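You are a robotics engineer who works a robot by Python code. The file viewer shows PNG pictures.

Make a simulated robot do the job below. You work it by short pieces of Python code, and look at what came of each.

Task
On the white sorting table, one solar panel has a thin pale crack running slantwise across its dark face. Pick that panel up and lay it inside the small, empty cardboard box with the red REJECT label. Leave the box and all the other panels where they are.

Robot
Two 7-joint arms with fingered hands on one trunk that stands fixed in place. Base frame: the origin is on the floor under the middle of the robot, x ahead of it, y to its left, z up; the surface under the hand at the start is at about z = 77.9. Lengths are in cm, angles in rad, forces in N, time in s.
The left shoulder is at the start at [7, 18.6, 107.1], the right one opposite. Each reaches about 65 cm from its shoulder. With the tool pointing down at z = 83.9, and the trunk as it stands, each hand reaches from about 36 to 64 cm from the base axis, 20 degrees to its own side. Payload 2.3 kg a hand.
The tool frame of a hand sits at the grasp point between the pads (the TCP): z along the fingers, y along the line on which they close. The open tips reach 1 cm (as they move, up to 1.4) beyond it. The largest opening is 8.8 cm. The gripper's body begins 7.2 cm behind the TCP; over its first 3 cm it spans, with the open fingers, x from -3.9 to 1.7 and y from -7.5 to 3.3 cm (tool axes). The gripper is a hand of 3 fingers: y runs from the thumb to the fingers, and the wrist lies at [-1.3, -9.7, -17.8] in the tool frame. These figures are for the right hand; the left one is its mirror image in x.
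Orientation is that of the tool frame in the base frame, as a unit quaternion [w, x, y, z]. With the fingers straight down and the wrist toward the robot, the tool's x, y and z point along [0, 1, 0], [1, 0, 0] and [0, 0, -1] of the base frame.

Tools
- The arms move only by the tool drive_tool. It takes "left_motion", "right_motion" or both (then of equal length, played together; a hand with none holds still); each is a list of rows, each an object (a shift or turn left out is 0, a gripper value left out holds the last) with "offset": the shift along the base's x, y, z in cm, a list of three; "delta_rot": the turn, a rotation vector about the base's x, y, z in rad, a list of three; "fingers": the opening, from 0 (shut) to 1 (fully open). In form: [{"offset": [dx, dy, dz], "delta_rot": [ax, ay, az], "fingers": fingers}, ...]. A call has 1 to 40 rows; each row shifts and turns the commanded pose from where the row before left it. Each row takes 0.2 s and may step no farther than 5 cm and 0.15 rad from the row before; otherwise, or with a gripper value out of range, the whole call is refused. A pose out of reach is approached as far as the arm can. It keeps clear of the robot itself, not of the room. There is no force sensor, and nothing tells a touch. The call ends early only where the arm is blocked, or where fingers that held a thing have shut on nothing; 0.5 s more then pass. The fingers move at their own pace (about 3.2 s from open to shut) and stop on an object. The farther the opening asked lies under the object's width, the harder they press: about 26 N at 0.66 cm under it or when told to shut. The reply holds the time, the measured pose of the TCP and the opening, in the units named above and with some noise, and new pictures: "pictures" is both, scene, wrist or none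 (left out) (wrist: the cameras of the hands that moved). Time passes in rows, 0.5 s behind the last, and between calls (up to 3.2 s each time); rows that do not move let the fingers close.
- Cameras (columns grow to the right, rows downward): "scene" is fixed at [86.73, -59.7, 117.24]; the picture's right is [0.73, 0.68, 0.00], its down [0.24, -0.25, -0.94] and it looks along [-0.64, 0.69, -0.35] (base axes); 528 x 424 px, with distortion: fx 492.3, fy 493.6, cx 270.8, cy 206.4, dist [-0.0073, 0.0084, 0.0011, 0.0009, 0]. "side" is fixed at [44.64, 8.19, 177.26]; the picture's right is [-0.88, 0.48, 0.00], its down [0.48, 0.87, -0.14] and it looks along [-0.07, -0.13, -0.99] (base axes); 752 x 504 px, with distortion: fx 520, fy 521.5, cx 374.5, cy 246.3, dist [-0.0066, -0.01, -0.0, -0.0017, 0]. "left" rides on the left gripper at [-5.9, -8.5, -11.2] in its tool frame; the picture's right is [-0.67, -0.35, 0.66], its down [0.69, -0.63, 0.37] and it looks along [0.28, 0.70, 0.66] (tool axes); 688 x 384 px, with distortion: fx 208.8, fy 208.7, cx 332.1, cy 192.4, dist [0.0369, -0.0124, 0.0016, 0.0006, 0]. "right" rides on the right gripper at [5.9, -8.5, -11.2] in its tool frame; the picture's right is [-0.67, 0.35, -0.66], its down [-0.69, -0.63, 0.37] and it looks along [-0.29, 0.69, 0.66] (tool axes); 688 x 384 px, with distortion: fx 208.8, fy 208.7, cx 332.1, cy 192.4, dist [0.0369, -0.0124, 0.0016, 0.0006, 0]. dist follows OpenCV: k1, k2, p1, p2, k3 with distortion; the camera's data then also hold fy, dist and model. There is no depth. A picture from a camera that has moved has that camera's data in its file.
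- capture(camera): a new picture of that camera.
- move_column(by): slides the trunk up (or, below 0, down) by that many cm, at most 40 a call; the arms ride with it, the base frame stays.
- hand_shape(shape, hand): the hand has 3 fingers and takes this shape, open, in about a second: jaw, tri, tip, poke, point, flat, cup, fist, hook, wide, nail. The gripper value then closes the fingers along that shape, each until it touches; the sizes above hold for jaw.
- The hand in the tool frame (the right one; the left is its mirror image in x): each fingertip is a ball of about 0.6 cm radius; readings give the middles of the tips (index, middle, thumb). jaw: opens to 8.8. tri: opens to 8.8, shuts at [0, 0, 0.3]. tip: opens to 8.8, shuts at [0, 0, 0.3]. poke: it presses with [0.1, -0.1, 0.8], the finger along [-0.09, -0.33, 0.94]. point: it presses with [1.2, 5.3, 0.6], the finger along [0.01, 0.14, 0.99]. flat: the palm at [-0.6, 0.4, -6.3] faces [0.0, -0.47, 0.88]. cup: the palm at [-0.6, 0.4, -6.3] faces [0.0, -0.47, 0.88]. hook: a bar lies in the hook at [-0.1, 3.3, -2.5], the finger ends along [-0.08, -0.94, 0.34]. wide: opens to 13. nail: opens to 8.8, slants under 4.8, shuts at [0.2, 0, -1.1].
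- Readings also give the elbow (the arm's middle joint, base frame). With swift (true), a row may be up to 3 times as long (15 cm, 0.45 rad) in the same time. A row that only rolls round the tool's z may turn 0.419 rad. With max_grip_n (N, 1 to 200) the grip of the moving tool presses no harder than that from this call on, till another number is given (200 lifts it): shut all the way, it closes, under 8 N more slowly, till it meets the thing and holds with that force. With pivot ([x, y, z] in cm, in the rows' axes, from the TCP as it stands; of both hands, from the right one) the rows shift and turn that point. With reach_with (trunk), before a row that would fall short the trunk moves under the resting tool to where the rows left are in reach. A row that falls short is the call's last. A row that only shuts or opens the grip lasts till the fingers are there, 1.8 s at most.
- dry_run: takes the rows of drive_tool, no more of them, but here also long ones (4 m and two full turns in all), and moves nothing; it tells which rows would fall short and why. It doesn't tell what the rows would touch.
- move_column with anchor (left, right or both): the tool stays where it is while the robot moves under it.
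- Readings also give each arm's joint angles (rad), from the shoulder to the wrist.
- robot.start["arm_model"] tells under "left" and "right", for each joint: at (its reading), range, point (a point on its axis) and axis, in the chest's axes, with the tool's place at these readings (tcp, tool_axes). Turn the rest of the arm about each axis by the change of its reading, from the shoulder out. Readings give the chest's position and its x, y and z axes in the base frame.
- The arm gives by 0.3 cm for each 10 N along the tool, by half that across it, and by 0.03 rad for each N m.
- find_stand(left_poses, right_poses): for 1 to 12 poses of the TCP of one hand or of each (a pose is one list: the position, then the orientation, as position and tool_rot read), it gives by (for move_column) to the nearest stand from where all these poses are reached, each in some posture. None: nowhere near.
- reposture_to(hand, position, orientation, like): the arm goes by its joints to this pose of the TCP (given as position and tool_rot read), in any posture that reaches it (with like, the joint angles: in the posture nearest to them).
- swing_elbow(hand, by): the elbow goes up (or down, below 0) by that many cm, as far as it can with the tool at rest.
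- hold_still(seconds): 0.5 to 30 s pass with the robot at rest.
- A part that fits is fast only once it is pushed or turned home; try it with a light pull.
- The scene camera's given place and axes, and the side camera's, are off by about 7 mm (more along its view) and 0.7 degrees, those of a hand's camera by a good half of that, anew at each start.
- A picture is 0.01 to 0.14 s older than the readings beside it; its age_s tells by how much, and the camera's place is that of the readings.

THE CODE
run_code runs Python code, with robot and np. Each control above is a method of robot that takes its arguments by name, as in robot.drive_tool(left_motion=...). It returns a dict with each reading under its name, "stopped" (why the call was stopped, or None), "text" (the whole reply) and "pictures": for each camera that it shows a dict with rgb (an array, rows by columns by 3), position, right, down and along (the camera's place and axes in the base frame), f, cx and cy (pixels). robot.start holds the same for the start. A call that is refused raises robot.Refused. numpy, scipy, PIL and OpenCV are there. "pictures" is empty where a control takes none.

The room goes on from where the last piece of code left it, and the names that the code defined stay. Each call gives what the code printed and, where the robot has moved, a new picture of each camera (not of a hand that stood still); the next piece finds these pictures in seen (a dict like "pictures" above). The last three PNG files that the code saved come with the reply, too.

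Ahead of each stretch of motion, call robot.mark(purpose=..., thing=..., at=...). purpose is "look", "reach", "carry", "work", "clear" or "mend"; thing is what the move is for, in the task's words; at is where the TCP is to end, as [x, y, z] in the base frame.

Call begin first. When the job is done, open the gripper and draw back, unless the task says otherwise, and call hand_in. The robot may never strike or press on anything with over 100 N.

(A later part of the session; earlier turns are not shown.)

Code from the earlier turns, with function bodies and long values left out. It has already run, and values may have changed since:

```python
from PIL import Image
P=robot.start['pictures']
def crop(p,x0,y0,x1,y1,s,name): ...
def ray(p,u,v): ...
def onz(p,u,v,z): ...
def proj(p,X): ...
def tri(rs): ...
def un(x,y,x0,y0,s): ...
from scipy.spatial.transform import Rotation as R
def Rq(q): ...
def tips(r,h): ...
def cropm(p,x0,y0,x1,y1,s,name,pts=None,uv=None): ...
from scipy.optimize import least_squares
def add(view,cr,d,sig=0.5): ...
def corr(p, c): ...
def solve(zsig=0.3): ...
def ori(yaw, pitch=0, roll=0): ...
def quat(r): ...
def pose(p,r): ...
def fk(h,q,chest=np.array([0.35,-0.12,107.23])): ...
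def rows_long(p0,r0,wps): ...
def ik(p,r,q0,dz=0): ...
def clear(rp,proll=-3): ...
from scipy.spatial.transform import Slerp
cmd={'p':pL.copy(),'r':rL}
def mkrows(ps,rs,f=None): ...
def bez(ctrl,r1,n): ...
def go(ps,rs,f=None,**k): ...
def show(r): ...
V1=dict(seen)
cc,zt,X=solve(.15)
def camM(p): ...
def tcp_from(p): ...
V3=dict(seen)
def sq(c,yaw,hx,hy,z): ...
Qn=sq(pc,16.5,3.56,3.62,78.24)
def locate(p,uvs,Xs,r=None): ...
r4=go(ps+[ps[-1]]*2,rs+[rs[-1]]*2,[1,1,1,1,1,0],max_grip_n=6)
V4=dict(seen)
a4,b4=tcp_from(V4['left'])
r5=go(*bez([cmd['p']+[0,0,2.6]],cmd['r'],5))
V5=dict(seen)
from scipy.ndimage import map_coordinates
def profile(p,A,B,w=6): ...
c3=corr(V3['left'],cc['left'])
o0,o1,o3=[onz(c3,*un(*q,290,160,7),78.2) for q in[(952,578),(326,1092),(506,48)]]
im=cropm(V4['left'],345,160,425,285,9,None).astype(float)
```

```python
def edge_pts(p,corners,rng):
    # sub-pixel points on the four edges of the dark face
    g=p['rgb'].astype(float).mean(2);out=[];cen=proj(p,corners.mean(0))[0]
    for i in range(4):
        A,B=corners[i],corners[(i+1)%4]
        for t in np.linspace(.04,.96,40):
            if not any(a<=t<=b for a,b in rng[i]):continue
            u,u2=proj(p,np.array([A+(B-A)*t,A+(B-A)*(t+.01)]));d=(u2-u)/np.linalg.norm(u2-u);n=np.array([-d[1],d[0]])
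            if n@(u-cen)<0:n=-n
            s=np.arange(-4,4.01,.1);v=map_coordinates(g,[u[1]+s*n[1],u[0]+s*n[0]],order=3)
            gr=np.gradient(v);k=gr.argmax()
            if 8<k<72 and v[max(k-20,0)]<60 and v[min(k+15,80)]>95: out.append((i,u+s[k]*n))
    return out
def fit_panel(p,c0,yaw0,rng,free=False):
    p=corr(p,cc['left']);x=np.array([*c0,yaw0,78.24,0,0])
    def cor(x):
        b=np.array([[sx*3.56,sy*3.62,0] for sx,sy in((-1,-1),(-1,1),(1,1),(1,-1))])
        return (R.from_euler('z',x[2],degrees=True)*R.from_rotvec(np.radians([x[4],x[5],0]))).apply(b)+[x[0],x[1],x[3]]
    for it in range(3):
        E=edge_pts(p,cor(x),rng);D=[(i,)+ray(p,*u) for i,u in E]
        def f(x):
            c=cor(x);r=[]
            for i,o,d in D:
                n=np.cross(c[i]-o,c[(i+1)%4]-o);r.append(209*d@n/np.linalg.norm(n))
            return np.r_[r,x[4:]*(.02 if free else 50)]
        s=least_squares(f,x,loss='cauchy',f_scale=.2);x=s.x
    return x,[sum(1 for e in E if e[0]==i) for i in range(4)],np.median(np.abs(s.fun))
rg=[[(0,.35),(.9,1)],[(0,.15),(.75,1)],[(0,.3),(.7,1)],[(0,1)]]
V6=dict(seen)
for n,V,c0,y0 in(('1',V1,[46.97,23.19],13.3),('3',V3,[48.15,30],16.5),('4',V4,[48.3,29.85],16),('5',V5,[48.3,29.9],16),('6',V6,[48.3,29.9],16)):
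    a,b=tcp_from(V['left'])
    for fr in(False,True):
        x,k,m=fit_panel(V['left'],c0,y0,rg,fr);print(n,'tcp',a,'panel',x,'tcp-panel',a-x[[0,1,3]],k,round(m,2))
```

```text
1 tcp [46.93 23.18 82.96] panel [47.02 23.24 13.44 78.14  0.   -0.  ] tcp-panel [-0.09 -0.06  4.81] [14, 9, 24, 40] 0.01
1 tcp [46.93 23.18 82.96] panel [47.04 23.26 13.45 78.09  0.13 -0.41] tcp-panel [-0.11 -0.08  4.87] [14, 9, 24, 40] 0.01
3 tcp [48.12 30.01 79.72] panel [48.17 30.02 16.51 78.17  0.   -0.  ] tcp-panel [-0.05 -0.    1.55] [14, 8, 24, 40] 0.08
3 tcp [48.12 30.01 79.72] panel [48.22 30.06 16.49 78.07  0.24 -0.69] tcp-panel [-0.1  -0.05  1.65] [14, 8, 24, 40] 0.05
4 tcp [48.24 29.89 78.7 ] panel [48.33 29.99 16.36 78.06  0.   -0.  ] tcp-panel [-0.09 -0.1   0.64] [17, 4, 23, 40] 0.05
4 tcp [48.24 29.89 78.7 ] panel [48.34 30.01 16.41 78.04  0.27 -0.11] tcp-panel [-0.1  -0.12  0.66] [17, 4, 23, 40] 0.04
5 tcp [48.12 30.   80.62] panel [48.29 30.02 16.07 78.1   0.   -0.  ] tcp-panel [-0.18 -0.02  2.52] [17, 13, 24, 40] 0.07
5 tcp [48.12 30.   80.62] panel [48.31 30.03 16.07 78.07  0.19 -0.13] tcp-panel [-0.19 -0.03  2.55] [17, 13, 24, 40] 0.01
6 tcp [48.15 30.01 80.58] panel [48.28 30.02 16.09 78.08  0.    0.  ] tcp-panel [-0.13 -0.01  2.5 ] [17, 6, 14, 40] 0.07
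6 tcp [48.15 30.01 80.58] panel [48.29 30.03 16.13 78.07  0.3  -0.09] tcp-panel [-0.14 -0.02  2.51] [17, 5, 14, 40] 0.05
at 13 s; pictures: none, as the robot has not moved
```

```python
# table front edge from the start picture of the side camera
cs=corr(P['side'],cc['side']);g=P['side']['rgb'].astype(float).mean(2)
def edge_scan(p,g,ys,z=77.93):
    out=[]
    for y in ys:
        xs=np.arange(26.5,30,.02);uv=proj(p,np.c_[xs,np.full_like(xs,y),np.full_like(xs,z)])
        v=map_coordinates(g,[uv[:,1],uv[:,0]],order=3);out.append((y,round(float(xs[np.gradient(v).argmax()]),2),int(v[0]),int(v[-1])))
    return out
print(edge_scan(cs,g,[-30,-20,-12,22,25,28,31,34,37]))
ce=corr(P['scene'],cc['scene']);print(edge_scan(ce,P['scene']['rgb'].astype(float).mean(2),[-30,0,10,22,25,28,31,34,37]))
pn=np.array(r5['left_position']);rn=Rq(r5['left_tool_rot'])
for dz in (0,8):
 for y0 in (30,24):
  for pitch in (70,80):
    up=np.array([0,0,dz]);rg_=ori(16,pitch,30);rs_=ori(16,0,0)
    W=[([48.2,30,79],rs_),([29.4,y0,79],rs_),([27,y0,83],ori(16,20,8)),([22.5,y0+.5,80],rg_),([26.9,y0-.7,79.3],rg_),([27,y0-1,86],rg_),([36,0,92],ori(-10,50,30)),([42,-22,92],ori(-15,35,30)),([42,-22,84],ori(-15,35,30)),([40,-21.5,82],ori(-15,25,30))]
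    d=robot.dry_run(left_motion=rows_long(pn,rn,[(np.array(p)+up,r) for p,r in W]))
    print(dz,y0,pitch,d['text'].split('\n')[0][:250])
```

```text
[(-30, 26.98, 156, 155), (-20, 29.36, 146, 143), (-12, 29.34, 149, 149), (22, 27.06, 75, 168), (25, 27.24, 75, 172), (28, 27.46, 79, 174), (31, 27.58, 73, 177), (34, 27.8, 74, 177), (37, 27.92, 77, 180)]
[(-30, 27.08, 156, 157), (0, 26.86, 152, 154), (10, 26.5, 165, 160), (22, 26.98, 56, 167), (25, 27.18, 56, 173), (28, 27.2, 57, 175), (31, 27.66, 57, 174), (34, 27.56, 55, 175), (37, 27.82, 56, 175)]
0 30 70 left hand would fall short: row 3, 4 (row 3: joint 4 at its end (1 is at the shoulder); short by 3.7 cm and 0.279 rad; another posture of the arm reaches the last pose; with reach_with the robot looks for a place from which the rows are in reach)
0 30 80 left hand would fall short: row 3, 4 (row 3: joint 4 at its end (1 is at the shoulder); short by 3.7 cm and 0.279 rad; another posture of the arm reaches the last pose; with reach_with the robot looks for a place from which the rows are in reach)
0 24 70 left hand would fall short: row 2, 3, 4, 5, 6, 7, 8, 9 (row 2: joint 4 at its end (1 is at the shoulder); short by 1.6 cm and 0.0 rad; another posture of the arm reaches the last pose; with reach_with the robot looks for a place from which the rows a
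0 24 80 left hand would fall short: row 2, 3, 4, 5, 6, 7, 8, 9 (row 2: joint 4 at its end (1 is at the shoulder); short by 1.6 cm and 0.0 rad; another posture of the arm reaches the last pose; with reach_with the robot looks for a place from which the rows a
8 30 70 left hand would fall short: row 2, 3, 4, 5, 6, 7, 8, 9, 10 (row 2: joint 1, 4 at its end (1 is at the shoulder); short by 2.1 cm and 0.0 rad; another posture of the arm reaches the last pose; with reach_with the robot looks for a place from which the
8 30 80 left hand would fall short: row 2, 3, 4, 5, 6, 7, 8, 9, 10 (row 2: joint 1, 4 at its end (1 is at the shoulder); short by 2.1 cm and 0.0 rad; another posture of the arm reaches the last pose; with reach_with the robot looks for a place from which the
8 24 70 left hand would fall short: row 2, 3, 4, 5, 6, 7, 8, 9, 10 (row 2: joint 4 at its end (1 is at the shoulder); short by 4.7 cm and 0.0 rad; another posture of the arm reaches the last pose; with reach_with the robot looks for a place from which the ro
8 24 80 left hand would fall short: row 2, 3, 4, 5, 6, 7, 8, 9, 10 (row 2: joint 4 at its end (1 is at the shoulder); short by 4.7 cm and 0.0 rad; another posture of the arm reaches the last pose; with reach_with the robot looks for a place from which the ro
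at 13 s; pictures: scene, side
```

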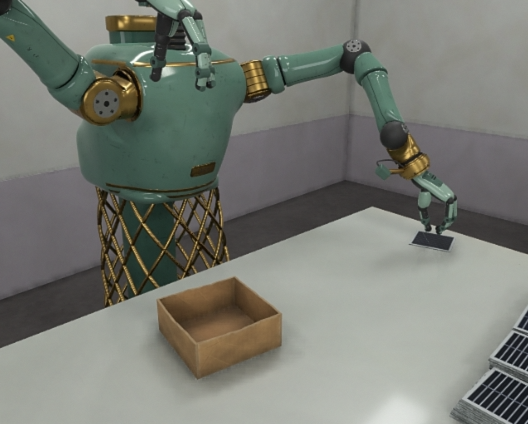

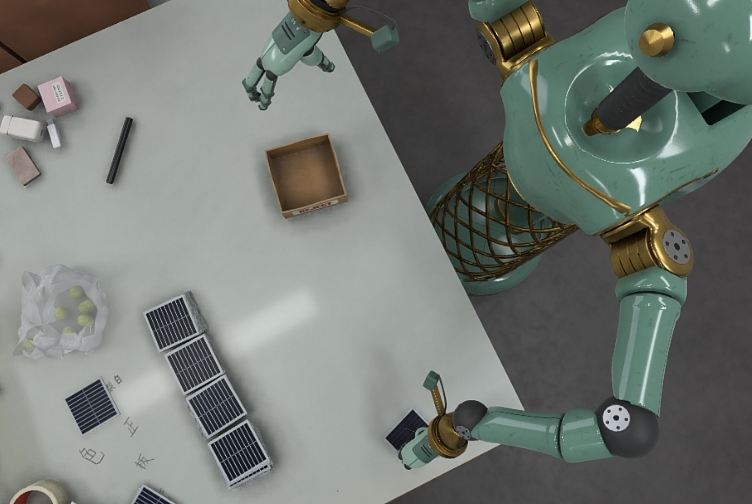

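```python
a6,b6=tcp_from(V6['left'])
grid=np.array([[0,y,z] for y in range(-8,7,2) for z in range(-12,1,2)])
cropm(corr(V6['scene'],cc['scene']),385,160,475,255,11,'a.png',a6+b6.apply(grid))
for y0 in (30,32):
 for ph in (16,5,-3):
  for pitch in (80,):
    rg_=ori(ph,pitch,30);rs_=ori(ph,0,0)
    W=[([49.2,30.3,79],ori(16)),([29.8,y0,79],rs_),([29.8,y0,80.5],ori(ph,5,5)),([25,y0+.5,82],ori(ph,40,22)),([22.7,y0+.5,79.3],rg_),([26.4,y0-.2,79.3],rg_),([27.5,y0-1,84],rg_),([37,5,91],ori(-10,55,30)),([42,-22,92],ori(-15,40,30)),([42,-22,84],ori(-15,40,30)),([40,-21.5,82],ori(-15,25,30))]
    d=robot.dry_run(left_motion=rows_long(pn,rn,[(np.array(p),r) for p,r in W]))
    print(y0,ph,pitch,d['text'].split('\n')[0][:250])
```

```text
30 16 80 every row is in reach
30 5 80 left hand would fall short: row 9, 10, 11 (row 9: joint 1, 2 at its end (1 is at the shoulder); short by 26.6 cm and 0.262 rad; another posture of the arm reaches the last pose; with reach_with the robot looks for a place from which the rows are in r
30 -3 80 left hand would fall short: row 9, 10, 11 (row 9: joint 1, 2 at its end (1 is at the shoulder); short by 26.6 cm and 0.262 rad; another posture of the arm reaches the last pose; with reach_with the robot looks for a place from which the rows are in r
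32 16 80 left hand would fall short: row 9, 10, 11 (row 9: joint 1, 2 at its end (1 is at the shoulder); short by 26.6 cm and 0.262 rad; another posture of the arm reaches the last pose; with reach_with the robot looks for a place from which the rows are in r
32 5 80 left hand would fall short: row 9, 10, 11 (row 9: joint 1, 2 at its end (1 is at the shoulder); short by 26.6 cm and 0.262 rad; another posture of the arm reaches the last pose; with reach_with the robot looks for a place from which the rows are in r
32 -3 80 left hand would fall short: row 9, 10, 11 (row 9: joint 1, 2 at its end (1 is at the shoulder); short by 26.6 cm and 0.262 rad; another posture of the arm reaches the last pose; with reach_with the robot looks for a place from which the rows are in r
at 13 s; pictures: scene, side, a.png
```

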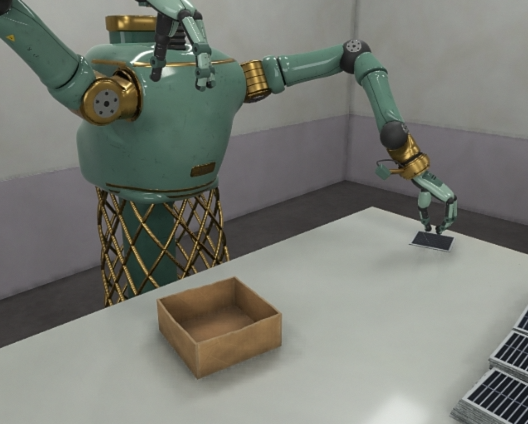

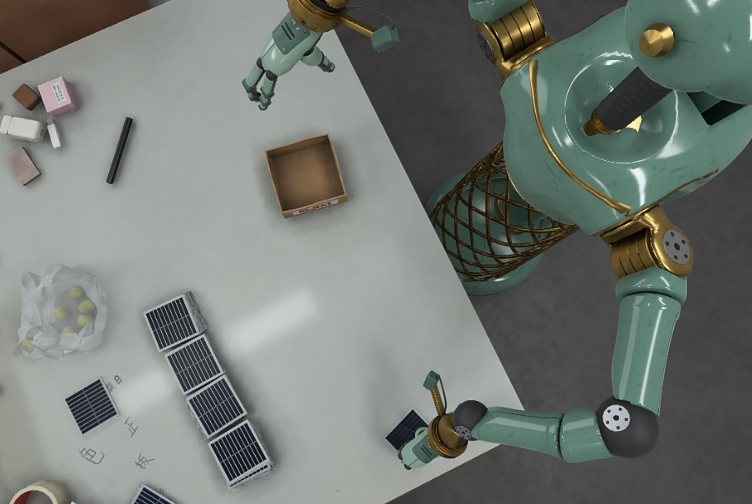

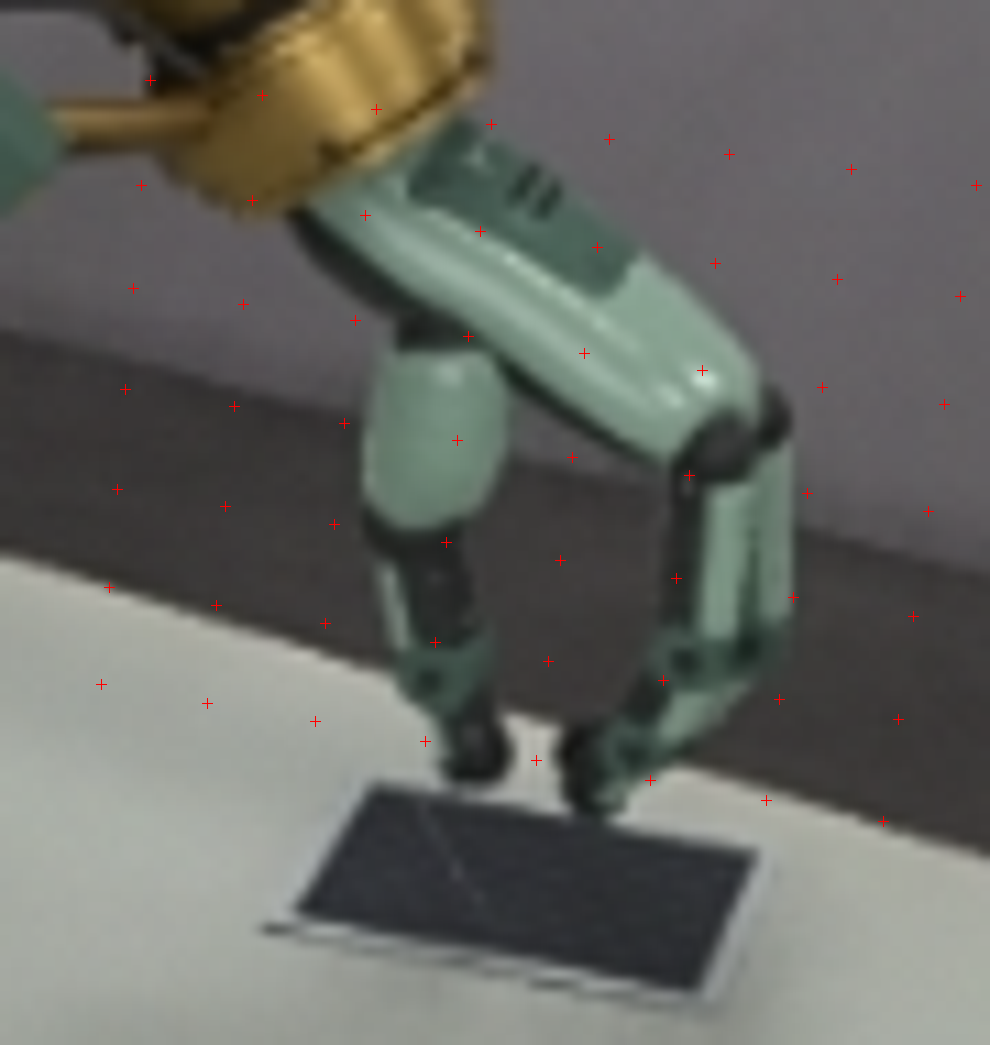

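```python
def test(y0,ph,pitch,mid,zr=82):
    rg_=ori(ph,pitch,30);rs_=ori(ph,0,0)
    W=[([49.2,30.3,78.9],ori(16)),([29.8,y0,78.9],rs_),([29.8,y0,80.5],ori(ph,5,5)),([25.5,y0+.5,zr],ori(ph,40,22)),([22.7,y0+.5,79.3],rg_),([26.4,y0-.2,79.3],rg_)]+mid(y0,rg_)+[([42,-22,92],ori(-15,40,30)),([42,-22,84],ori(-15,40,30)),([40,-21.5,82],ori(-15,25,30))]
    d=robot.dry_run(left_motion=rows_long(pn,rn,[(np.array(p),r) for p,r in W]))
    t=d['text'].split('\n')[0];return 'ok' if 'every' in t else t[28:75]
m1=lambda y0,r:[([27.5,y0-1,84],r),([37,5,91],ori(-10,55,30))]
m2=lambda y0,r:[([28,y0-1,84],r),([42,20,92],ori(0,55,30)),([46,0,93],ori(-10,45,30))]
m3=lambda y0,r:[([28,y0-1,84],r),([48,25,92],ori(0,45,30)),([48,0,93],ori(-10,40,30))]
for y0 in (29,30,31):
  for ph in (16,8):
    for pitch in (75,82):
        print(y0,ph,pitch,[test(y0,ph,pitch,m) for m in (m1,m2,m3)])
```

```text
29 16 75 ['row 4 (row 4: joint 4 at its end (1 is at the s', 'row 4 (row 4: joint 4 at its end (1 is at the s', 'row 4 (row 4: joint 4 at its end (1 is at the s']
29 16 82 ['row 4 (row 4: joint 4 at its end (1 is at the s', 'row 4 (row 4: joint 4 at its end (1 is at the s', 'row 4 (row 4: joint 4 at its end (1 is at the s']
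29 8 75 ['ok', 'ok', 'ok']
29 8 82 ['ok', 'ok', 'ok']
30 16 75 ['ok', 'ok', 'ok']
30 16 82 ['ok', 'ok', 'ok']
30 8 75 ['row 9, 10, 11 (row 9: joint 1, 2 at its end (1 ', 'row 9, 10, 11, 12 (row 9: joint 1 at its end (1', 'row 8, 9, 10, 11, 12 (row 8: joint 1 at its end']
30 8 82 ['ok', 'row 9, 10, 11, 12 (row 9: joint 1 at its end (1', 'row 8, 9, 10, 11, 12 (row 8: joint 1 at its end']
31 16 75 ['ok', 'row 9, 10, 11, 12 (row 9: joint 1 at its end (1', 'row 8, 9, 10, 11, 12 (row 8: joint 1 at its end']
31 16 82 ['ok', 'ok', 'ok']
31 8 75 ['row 9, 10, 11 (row 9: joint 1, 2 at its end (1 ', 'row 9, 10, 11, 12 (row 9: joint 1 at its end (1', 'row 8, 9, 10, 11, 12 (row 8: joint 1 at its end']
31 8 82 ['row 9, 10, 11 (row 9: joint 1, 2 at its end (1 ', 'row 9, 10, 11, 12 (row 9: joint 1 at its end (1', 'row 8, 9, 10, 11, 12 (row 8: joint 1 at its end']
at 13 s; pictures: scene, side
```

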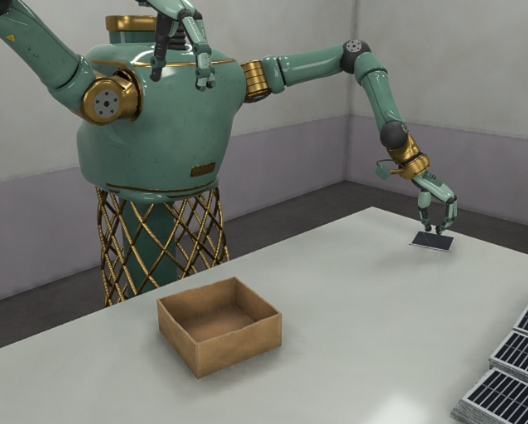

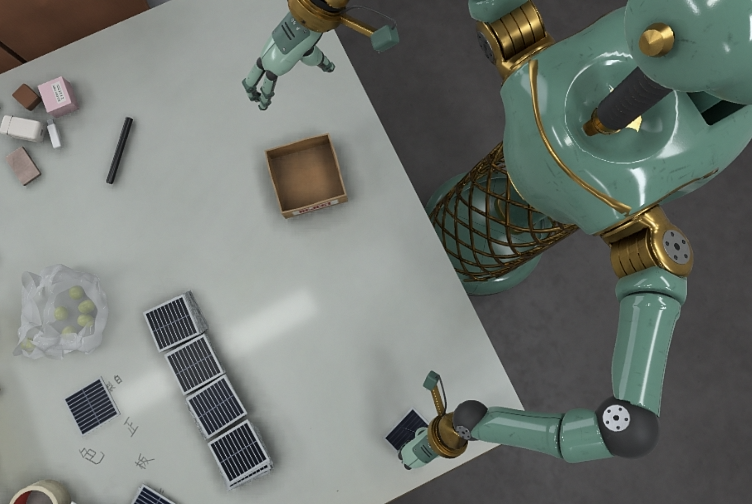

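```python
robot.mark(purpose='mend',thing='cracked solar panel',at=[49.25,30.2,78.9])
ps,rs=bez([[49.25,30.2,80.4],[49.25,30.2,78.9]],ori(16.1,0,0),6)
r7=go(ps,rs,0.33,max_grip_n=20,pictures='wrist')
V7=r7['pictures'];a,b=tcp_from(V7['left']);x,k,m=fit_panel(V7['left'],[48.29,30.02],16.1,rg);print(a,x,a-x[[0,1,3]],k,m)
robot.mark(purpose='work',thing='cracked solar panel',at=[29.8,30.2,78.9])
r8=go(*bez([[44.5,30.2,78.9]],cmd['r'],6))
```

```text
stopped None t 14.8 pos [49.19, 30.26, 79.15] cmd [49.25 30.2  78.9 ] rot err deg [ 0.09 -0.07 -0.09] w 2.78
 tips [[-0.59, 2.03, 0.25], [0.93, 2.19, 0.32], [0.15, -2.13, 0.24]] base [[51.3, 30.25, 78.9], [51.04, 31.76, 78.83], [47.1, 29.82, 78.91]] q [1.922, 0.74, 0.478, 1.497, 0.995, 0.475, -1.581] chest [0.24, -0.01, 107.08]
[49.39 30.2  78.92] [48.45 29.96 16.22 78.03  0.   -0.  ] [0.94 0.24 0.89] [17, 9, 18, 40] 0.0771229849326278
stopped None t 16.3 pos [44.62, 30.06, 79.2] cmd [44.5 30.2 78.9] rot err deg [-0.23 -0.11 -0.25] w 3.08
 tips [[-0.59, 2.03, 0.25], [0.93, 2.19, 0.32], [0.0, -2.27, 0.21]] base [[46.73, 30.05, 78.95], [46.47, 31.55, 78.88], [42.44, 29.44, 78.99]] q [2.011, 0.929, 0.468, 1.791, 0.733, 0.62, -1.431] chest [0.44, -0.04, 106.97]
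at 16 s; pictures: scene, left, side
```

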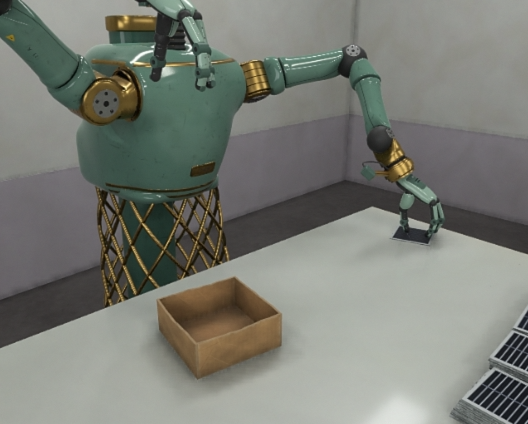

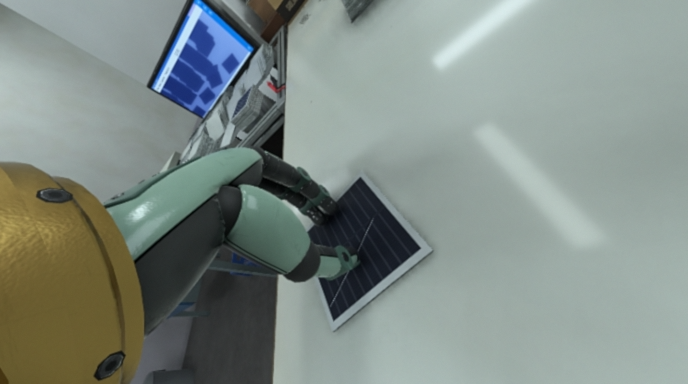

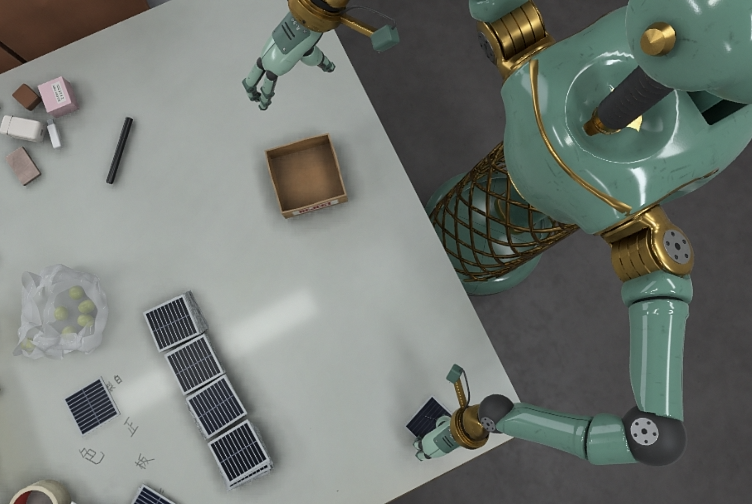

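```python
V8=dict(seen);rg2=[[(0,1)],[(0,.5)],[(0,.2),(.7,1)],[(0,1)]]
a,b=tcp_from(V8['left']);x,k,m=fit_panel(V8['left'],a[:2]-[.94,.24],16.1,rg2);print(a,x,a-x[[0,1,3]],k,m)
off=a[0]-x[0]
assert abs(off-.9)<.4
xe=27.5+1.35+off-.08
robot.mark(purpose='work',thing='cracked solar panel',at=[float(xe),30.3,78.95])
r9=go(*bez([[xe,30.3,78.95]],cmd['r'],14))
```

```text
[44.7  29.96 79.1 ] [44.   29.69 17.94 78.19  0.   -0.  ] [0.69 0.27 0.91] [40, 17, 18, 40] 0.06172077218412299
stopped None t 19.6 pos [29.5, 30.42, 79.08] cmd [29.46 30.3  78.95] rot err deg [-0.25  0.05 -0.  ] w 3.0
 tips [[-0.66, 1.99, 0.29], [0.93, 2.19, 0.32], [0.03, -2.0, 0.26]] base [[31.59, 30.34, 78.79], [31.35, 31.92, 78.75], [27.57, 29.89, 78.82]] q [2.201, 1.953, 0.461, 2.45, 0.45, 1.091, -2.018] chest [0.26, -0.06, 107.24]
at 20 s; pictures: scene, left, side
```

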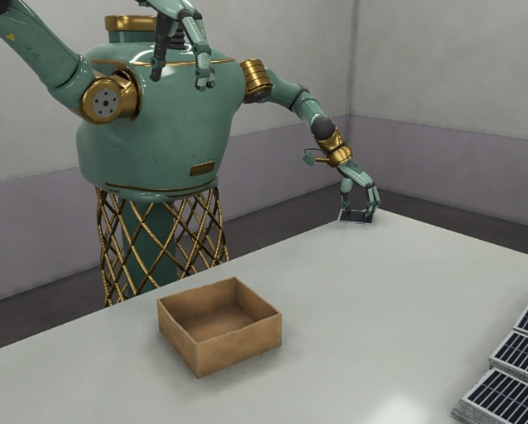

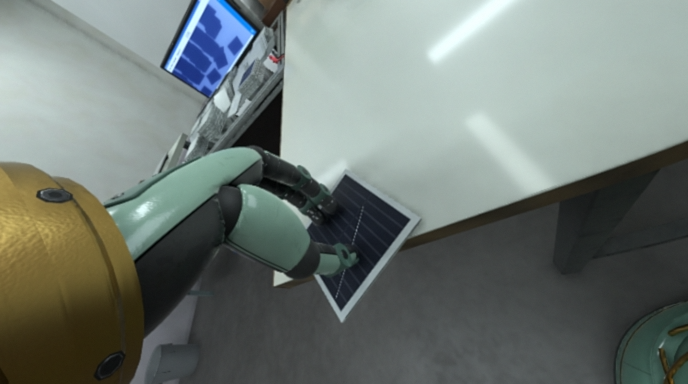

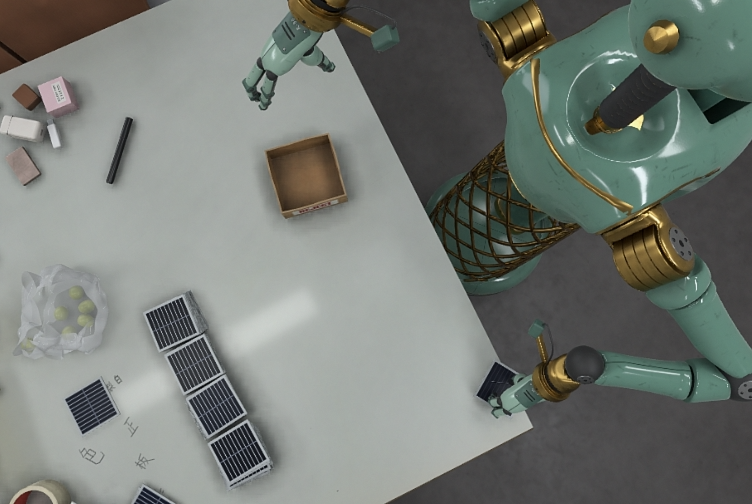

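```python
V9=dict(seen);print(r9['text'])
a,b=tcp_from(V9['left']);c9=corr(V9['left'],cc['left'])
q=np.array([onz(c9,*u,78.17) for u in[(411,218),(341,311),(346,173)]]);print(q,(q[1]+q[2])/2);d=q[2]-q[0];y0=np.degrees(np.arctan2(d[1],d[0]));print(y0)
x9,k,m=fit_panel(V9['left'],((q[1]+q[2])/2)[:2],y0,rg2);print(a,x9,a-x9[[0,1,3]],k,m)
print(edge_scan(c9,V9['left']['rgb'].astype(float).mean(2),[14,17,20,23,24,36,38],x9[3]-.23))
cropm(c9,260,155,460,330,5,'a.png',np.vstack([sq(x9[:2],x9[2],3.56,3.62,x9[3]),sq(x9[:2],x9[2],3.95,3.95,x9[3]),x9[[0,1,3]]]))
cropm(corr(V9['side'],cc['side']),460,340,560,440,9,'b.png',np.vstack([sq(x9[:2],x9[2],3.56,3.62,x9[3]),x9[[0,1,3]]]));
```

```text
clock: 19.6
left_position: [29.5, 30.42, 79.08]
left_tool_rot: [0.001, 0.601, 0.799, -0.002]
left_width: 3.0
left_shape: jaw
left_fingertips: [[-0.66, 1.99, 0.29], [0.93, 2.19, 0.32], [0.03, -2.0, 0.26]]
left_joint angles: [2.201, 1.953, 0.461, 2.45, 0.45, 1.091, -2.018]
left_elbow: [2.0, 40.01, 100.87]
right_position: [38.7, -23.61, 112.57]
right_tool_rot: [-0.002, 0.707, 0.707, 0.0]
right_width: 8.76
right_shape: jaw
right_fingertips: [[0.46, 4.89, 0.14], [-0.9, 4.91, 0.31], [0.07, -5.01, 0.07]]
right_joint angles: [2.964, 0.843, 0.737, 1.695, -1.115, -1.311, 0.588]
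right_elbow: [11.5, -34.67, 122.88]
left joints allow a turn about the tool's z of: [0.524, -0.698]
trunk travel left (down, up): [-62.9, 21.1]
chest position: [0.26, -0.06, 107.24]
chest axes: [[1.0, 0.0001, -0.0021], [-0.0001, 1.0, -0.0001], [0.0021, 0.0001, 1.0]]
[[28.25 25.47 78.17]
 [24.61 31.81 78.17]
 [34.39 28.99 78.17]] [29.5  30.4  78.17]
29.790579065882312
[29.41 30.46 79.11] [29.5  30.46 29.78 78.19  0.   -0.  ] [-0.09 -0.    0.92] [40, 17, 12, 40] 0.06686392805179708
[(14, 28.88, 0, 175), (17, 26.74, 31, 179), (20, 26.92, 36, 212), (23, 27.1, 54, 162), (24, 27.14, 60, 156), (36, 28.94, 68, 85), (38, 27.96, 61, 75)]
at 20 s; pictures: a.png, b.png
```

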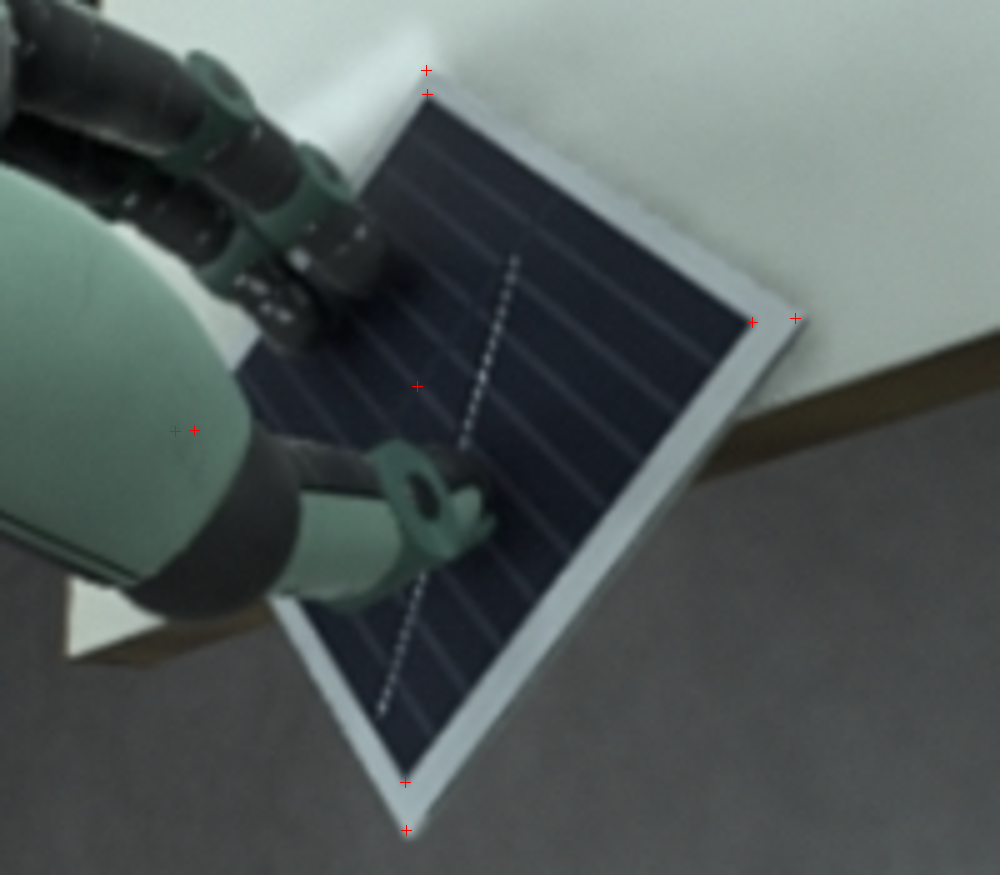

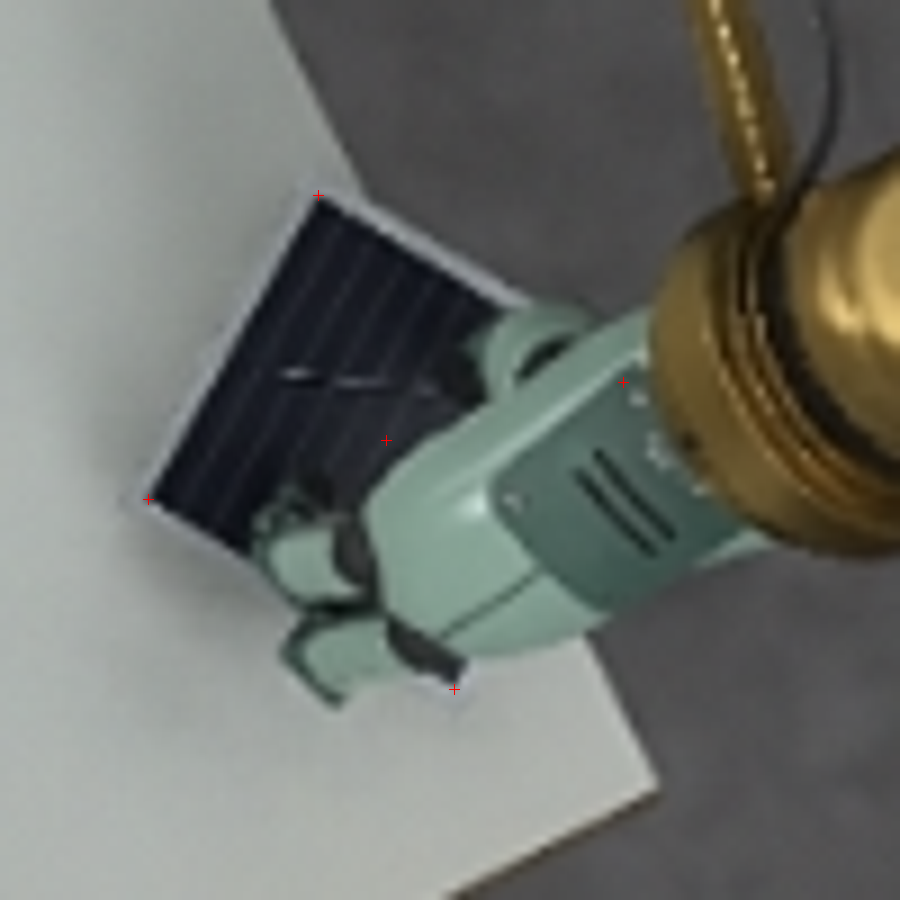

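```python
ph=29.8
def grasp_pose(pitch,beta,u=-2.4,v=1.85):
    # pose at which the shut tips hold the panel at (u,v), with its far edge still on the table
    Rz=R.from_euler('z',ph,degrees=True);al=np.radians(90-pitch);L=3.94-u
    g=np.r_[x9[:2],78.08]+Rz.apply([3.94-L*np.cos(al),v,L*np.sin(al)])
    r=ori(ph,pitch,beta);return g-r.apply([0,0,.3]),r
def dry(W,n=90):
    d=robot.dry_run(left_motion=rows_long(cmd['p'],cmd['r'],[(np.array(p,float),r) for p,r in W]))
    t=d['text'].split('\n')[0];return 'ok' if 'every' in t else t[28:28+n]
def sl(a,b,t): return Slerp([0,1],R.concatenate([a,b]))(t)
for beta in (35,42):
  for pitch in (75,80):
    g,r=grasp_pose(pitch,beta);pre=g-np.r_[r.apply([0,0,1])[:2],0]*3.8
    W=[(cmd['p']+[0,.3,1.3],cmd['r']),([25.5,31.5,82],sl(cmd['r'],r,.5)),(pre,r),(g,r)]
    E=[([42,-22,92],ori(-8,40,beta)),([42,-22,84],ori(-8,40,beta)),([40,-21.5,82],ori(-8,25,beta))]
    M1=[(g+[1,0,4],r),([37,5,91],ori(-5,55,beta))]
    M2=[(g+[2,0,4],r),([42,20,92],ori(10,50,beta)),([46,0,93],ori(-5,45,beta))]
    M3=[(g+[2,0,4],ori(ph,70,beta)),([34,28,89],ori(20,35,beta)),([44,15,91],ori(10,35,beta)),([45,0,92],ori(0,35,beta))]
    print(beta,pitch,g,dry(W),[dry(W+M+E,50) for M in (M1,M2,M3)])
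```

```text
35 75 [26.39 31.01 79.78] row 2 (row 2: joint 4 at its end (1 is at the shoulder); short by 3.9 cm and 0.593 rad; an ['row 2 (row 2: joint 4 at its end (1 is at the shou', 'row 2 (row 2: joint 4 at its end (1 is at the shou', 'row 2 (row 2: joint 4 at its end (1 is at the shou']
35 80 [26.28 30.95 79.22] row 2 (row 2: joint 4 at its end (1 is at the shoulder); short by 3.9 cm and 0.628 rad; an ['row 2 (row 2: joint 4 at its end (1 is at the shou', 'row 2 (row 2: joint 4 at its end (1 is at the shou', 'row 2 (row 2: joint 4 at its end (1 is at the shou']
42 75 [26.4  31.04 79.78] row 2 (row 2: joint 4 at its end (1 is at the shoulder); short by 3.6 cm and 0.559 rad; an ['row 2 (row 2: joint 4 at its end (1 is at the shou', 'row 2 (row 2: joint 4 at its end (1 is at the shou', 'row 2 (row 2: joint 4 at its end (1 is at the shou']
42 80 [26.29 30.98 79.22] row 2 (row 2: joint 4 at its end (1 is at the shoulder); short by 3.8 cm and 0.628 rad; an ['row 2 (row 2: joint 4 at its end (1 is at the shou', 'row 2 (row 2: joint 4 at its end (1 is at the shou', 'row 2 (row 2: joint 4 at its end (1 is at the shou']
at 20 s; pictures: scene, side
```

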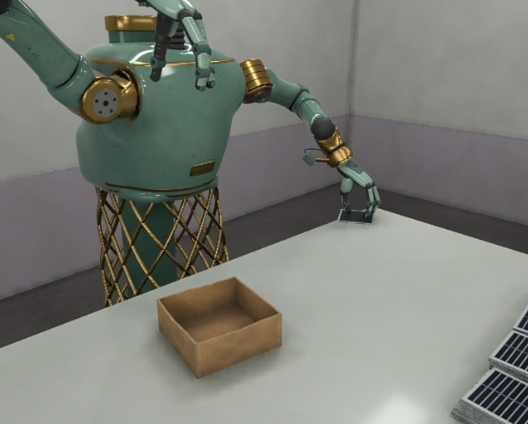

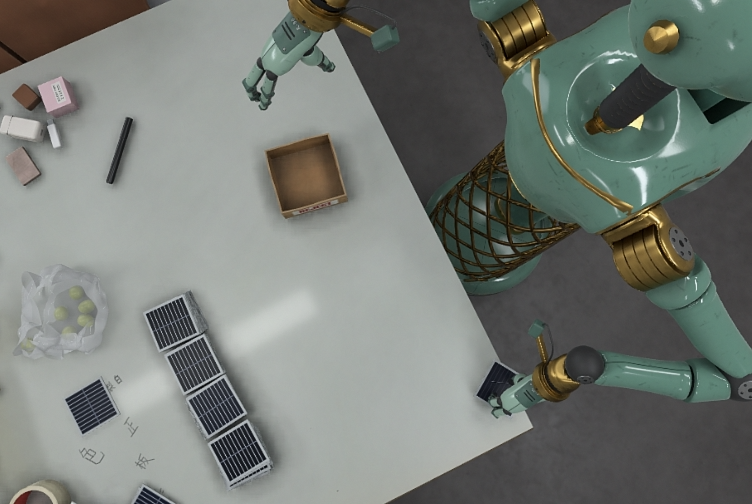

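```python
from scipy.interpolate import PchipInterpolator
cur=np.r_[cmd['p'],16.1,0,0]
def spline(W,n,start=None,ease=True):
    W=np.array([cur if start is None else start]+[np.array(w,float) for w in W])
    d=[np.hypot(np.linalg.norm(b[:3]-a[:3]),15*(ori(*b[3:])*ori(*a[3:]).inv()).magnitude()) for a,b in zip(W[:-1],W[1:])]
    s=np.r_[0,np.cumsum(d)];f=PchipInterpolator(s/s[-1],W)
    t=(np.arange(n)+.5)/n;v=np.minimum(1,np.minimum(t,1-t)/.25) if ease else np.ones(n);u=np.cumsum(v)/v.sum()
    Z=f(np.minimum(u,1));return [z[:3] for z in Z],[ori(*z[3:]) for z in Z]
def panel_dist(Xp):
    q=R.from_euler('z',-ph,degrees=True).apply(Xp-np.r_[x9[:2],78.07]);return np.linalg.norm(np.maximum(np.abs(q)-[3.95,3.95,.12],0),axis=-1)
hb=np.array([[0,-2.35,.28,.65],[0,-2.8,-1.3,.8],[-.5,2.35,.28,.6],[.95,2.35,.3,.6]])
for beta,pitch in ((38,80),(42,80),(42,76),(46,80)):
    g,r=grasp_pose(pitch,beta);pre=g-np.r_[r.apply([0,0,1])[:2],0]*3.6;pre[2]=78.9
    W=[[29.6,30.6,80.2,15,0,3],[29,31.6,81.6,13,18,16],[25.5,32,81.9,18,47,28],[22.9,31.9,80.8,26,70,beta-3],np.r_[pre,ph,pitch,beta]]
    ps,rs=spline(W,18)
    wd=[np.linalg.norm(p+r_.apply([1.3,-9.7,-17.8])-[6.9,18.6,107.1]) for p,r_ in zip(ps,rs)]
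    cl_=[(panel_dist(p+r_.apply(hb[:,:3]))-hb[:,3]).min() for p,r_ in zip(ps,rs)]
    print(np.round(wd,1),np.round(cl_,1),max(np.linalg.norm(x['delta_rot']) for x in mkrows(ps,rs)))
    A=list(zip(ps,rs))+[(g,r)]
    E=[([42,-22,92],ori(-8,40,beta)),([42,-22,84],ori(-8,40,beta)),([40,-21.5,82],ori(-8,25,beta))]
    M1=[(g+[1,0,4],r),([37,5,91],ori(-5,55,beta))]
    M2=[(g+[2,0,4],r),([42,20,92],ori(10,50,beta)),([46,0,93],ori(-5,45,beta))]
    M3=[(g+[2,0,4],ori(ph,70,beta)),([34,28,89],ori(20,35,beta)),([44,15,91],ori(10,35,beta)),([45,0,92],ori(0,35,beta))]
    print(beta,pitch,g,dry(A),[dry(A+M+E,50) for M in (M1,M2,M3)])
```

```text
[19.4 19.5 19.7 19.8 20.1 21.1 22.2 23.4 24.9 26.6 28.5 30.5 32.6 34.7
 36.5 37.9 38.7 39. ] [0.  0.6 1.2 1.6 1.8 1.8 1.7 1.6 1.4 1.3 1.1 1.1 1.1 1.1 1.  1.1 1.4 1.5] 0.14557720890857376
38 80 [26.29 30.96 79.22] ok ['row 22, 23, 24 (row 22: joint 1, 2 at its end (1 i', 'row 22, 23, 24, 25 (row 22: joint 1, 2 at its end ', 'ok']
[19.4 19.5 19.7 19.8 20.1 21.1 22.2 23.4 24.8 26.6 28.6 30.9 33.2 35.5
 37.2 38.6 39.5 39.7] [0.  0.6 1.2 1.6 1.8 1.8 1.7 1.6 1.4 1.3 1.1 1.1 1.2 1.1 1.  1.1 1.3 1.4] 0.14571332525937894
42 80 [26.29 30.98 79.22] ok ['row 22, 23, 24 (row 22: joint 1, 2 at its end (1 i', 'row 22, 23, 24, 25 (row 22: joint 1, 7 at its end ', 'ok']
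[19.4 19.5 19.6 19.8 20.1 21.  22.  23.2 24.5 26.2 28.  30.2 32.6 34.8
 36.3 37.7 38.5 38.8] [0.  0.6 1.2 1.6 1.8 1.8 1.7 1.6 1.4 1.3 1.2 1.1 1.2 1.2 1.  1.  1.3 1.4] 0.14361769336709432
42 76 [26.37 31.03 79.67] ok ['row 22, 23, 24 (row 22: joint 1, 2 at its end (1 i', 'row 22, 23, 24, 25 (row 22: joint 1, 7 at its end ', 'ok']
[19.4 19.5 19.7 19.8 20.2 21.1 22.2 23.4 24.9 26.7 28.8 31.3 33.9 36.2
 38.  39.4 40.2 40.5] [0.  0.6 1.2 1.6 1.8 1.8 1.7 1.6 1.4 1.3 1.1 1.1 1.2 1.2 0.9 1.  1.2 1.3] 0.14622719065200981
46 80 [26.29 31.   79.22] ok ['row 21, 22, 23, 24 (row 21: joint 1 at its end (1 ', 'row 22, 23, 24, 25 (row 22: joint 1 at its end (1 ', 'ok']
at 20 s; pictures: scene, side
```

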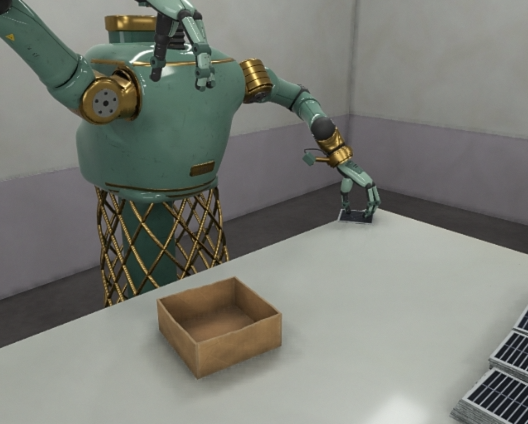

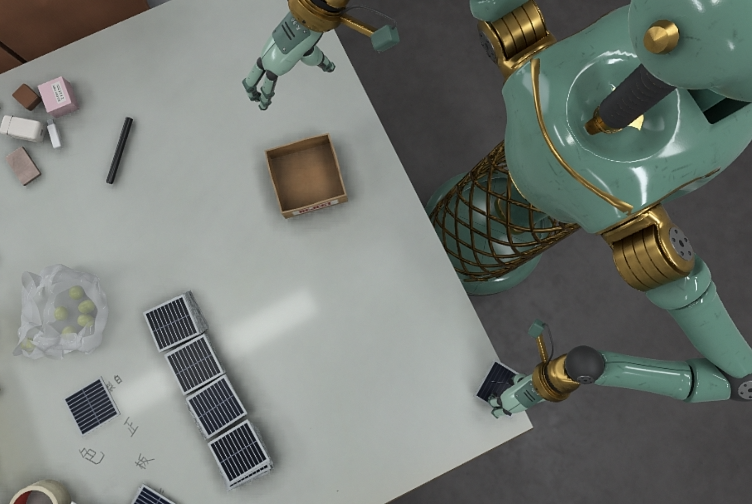

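```python
beta,pitch=38,80
g,rgr=grasp_pose(pitch,beta);pre=g-np.r_[rgr.apply([0,0,1])[:2],0]*3.8;pre[2]=78.9
W=[[29.6,30.5,80.4,15.5,0,2],[29,31.6,82.1,13,18,16],[25.3,32,82.4,18,47,28],[22.4,31.9,81.0,26,70,beta-3],np.r_[pre,ph,pitch,beta]]
ps,rs=spline(W,22)
print(np.round([(panel_dist(p+r_.apply(hb[:,:3]))-hb[:,3]).min() for p,r_ in zip(ps,rs)],1))
E=[([42,-22,92],ori(-8,40,beta)),([42,-22,84],ori(-8,40,beta)),([40,-21.5,82],ori(-8,25,beta))]
M3=[(g+[2,0,4],ori(ph,70,beta)),([34,28,89],ori(20,35,beta)),([44,15,91],ori(10,35,beta)),([45,0,92],ori(0,35,beta))]
t=dry(list(zip(ps,rs))+[(g,rgr)]+M3+E);print(t)
if t=='ok':
    robot.mark(purpose='reach',thing='cracked solar panel',at=[float(a) for a in g])
    r10=go(ps,rs,[.33]*3+[.4]*19);cur=np.array(W[-1])
```

```text
[-0.   0.5  1.2  1.6  2.   2.3  2.3  2.2  2.2  2.   1.9  1.8  1.7  1.6
  1.6  1.7  1.7  1.4  1.4  1.4  1.5  1.6]
ok
stopped None t 24.3 pos [22.55, 31.63, 79.0] cmd [22.56 31.53 78.9 ] rot err deg [ 0.08  0.3  -0.11] w 3.48
 tips [[-0.49, 2.34, 0.34], [0.91, 2.46, 0.25], [-0.01, -2.41, 0.16]] base [[23.18, 31.29, 81.31], [23.3, 32.7, 81.29], [22.33, 31.39, 76.61]] q [2.417, 2.517, -0.173, 1.204, 0.574, -1.628, -2.906] chest [0.12, -0.0, 107.17]
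at 24 s; pictures: scene, left, side
```

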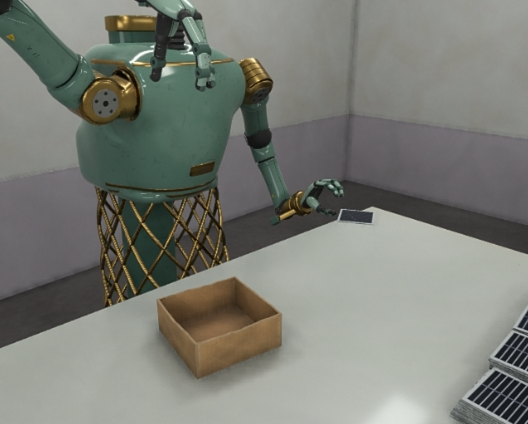

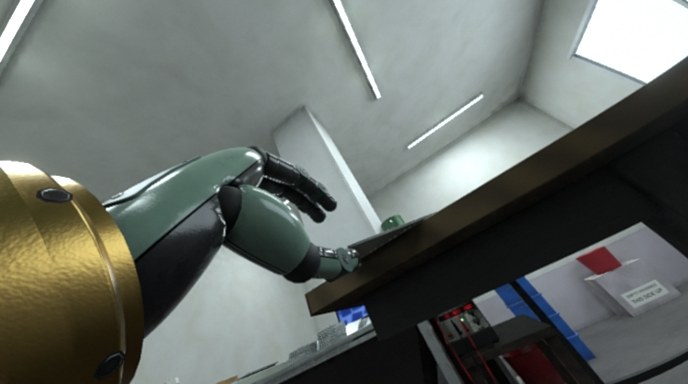

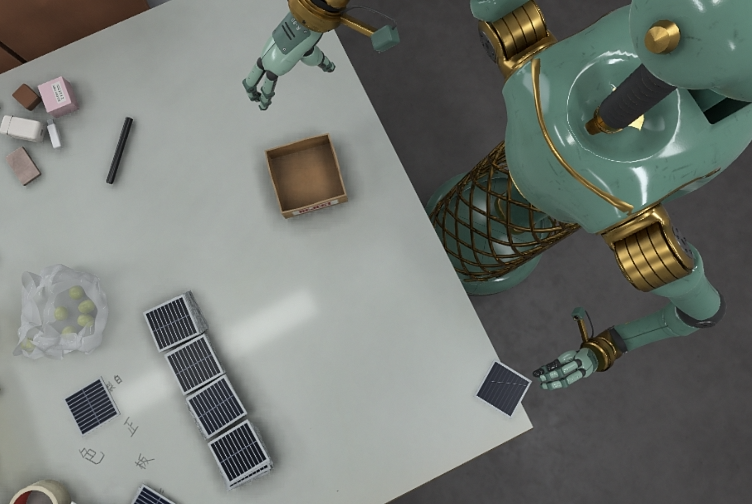

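```python
V10=dict(seen);T10=tips(r10,'left')
Qs=sq(x9[:2],x9[2],3.56,3.62,x9[3]);Qo=sq(x9[:2],x9[2],3.95,3.95,x9[3]-.23)
cropm(corr(V10['side'],cc['side']),465,345,585,435,8,'a.png',np.vstack([Qs,T10,g+rgr.apply([0,0,.3])]))
cropm(corr(V10['scene'],cc['scene']),290,170,390,240,10,'b.png',np.vstack([Qs,T10]))
cropm(corr(V10['left'],cc['left']),290,170,460,300,6,'c.png',np.vstack([Qo,T10]));
print(dry([(g,rgr)]),dry([(g,rgr)]+M3+E))
```

```text
ok row 4, 5, 6, 7, 8 (row 4: joint 1 at its end (1 is at the shoulder); short by 2.5 cm and 0
at 24 s; pictures: scene, side, a.png, b.png, c.png
```

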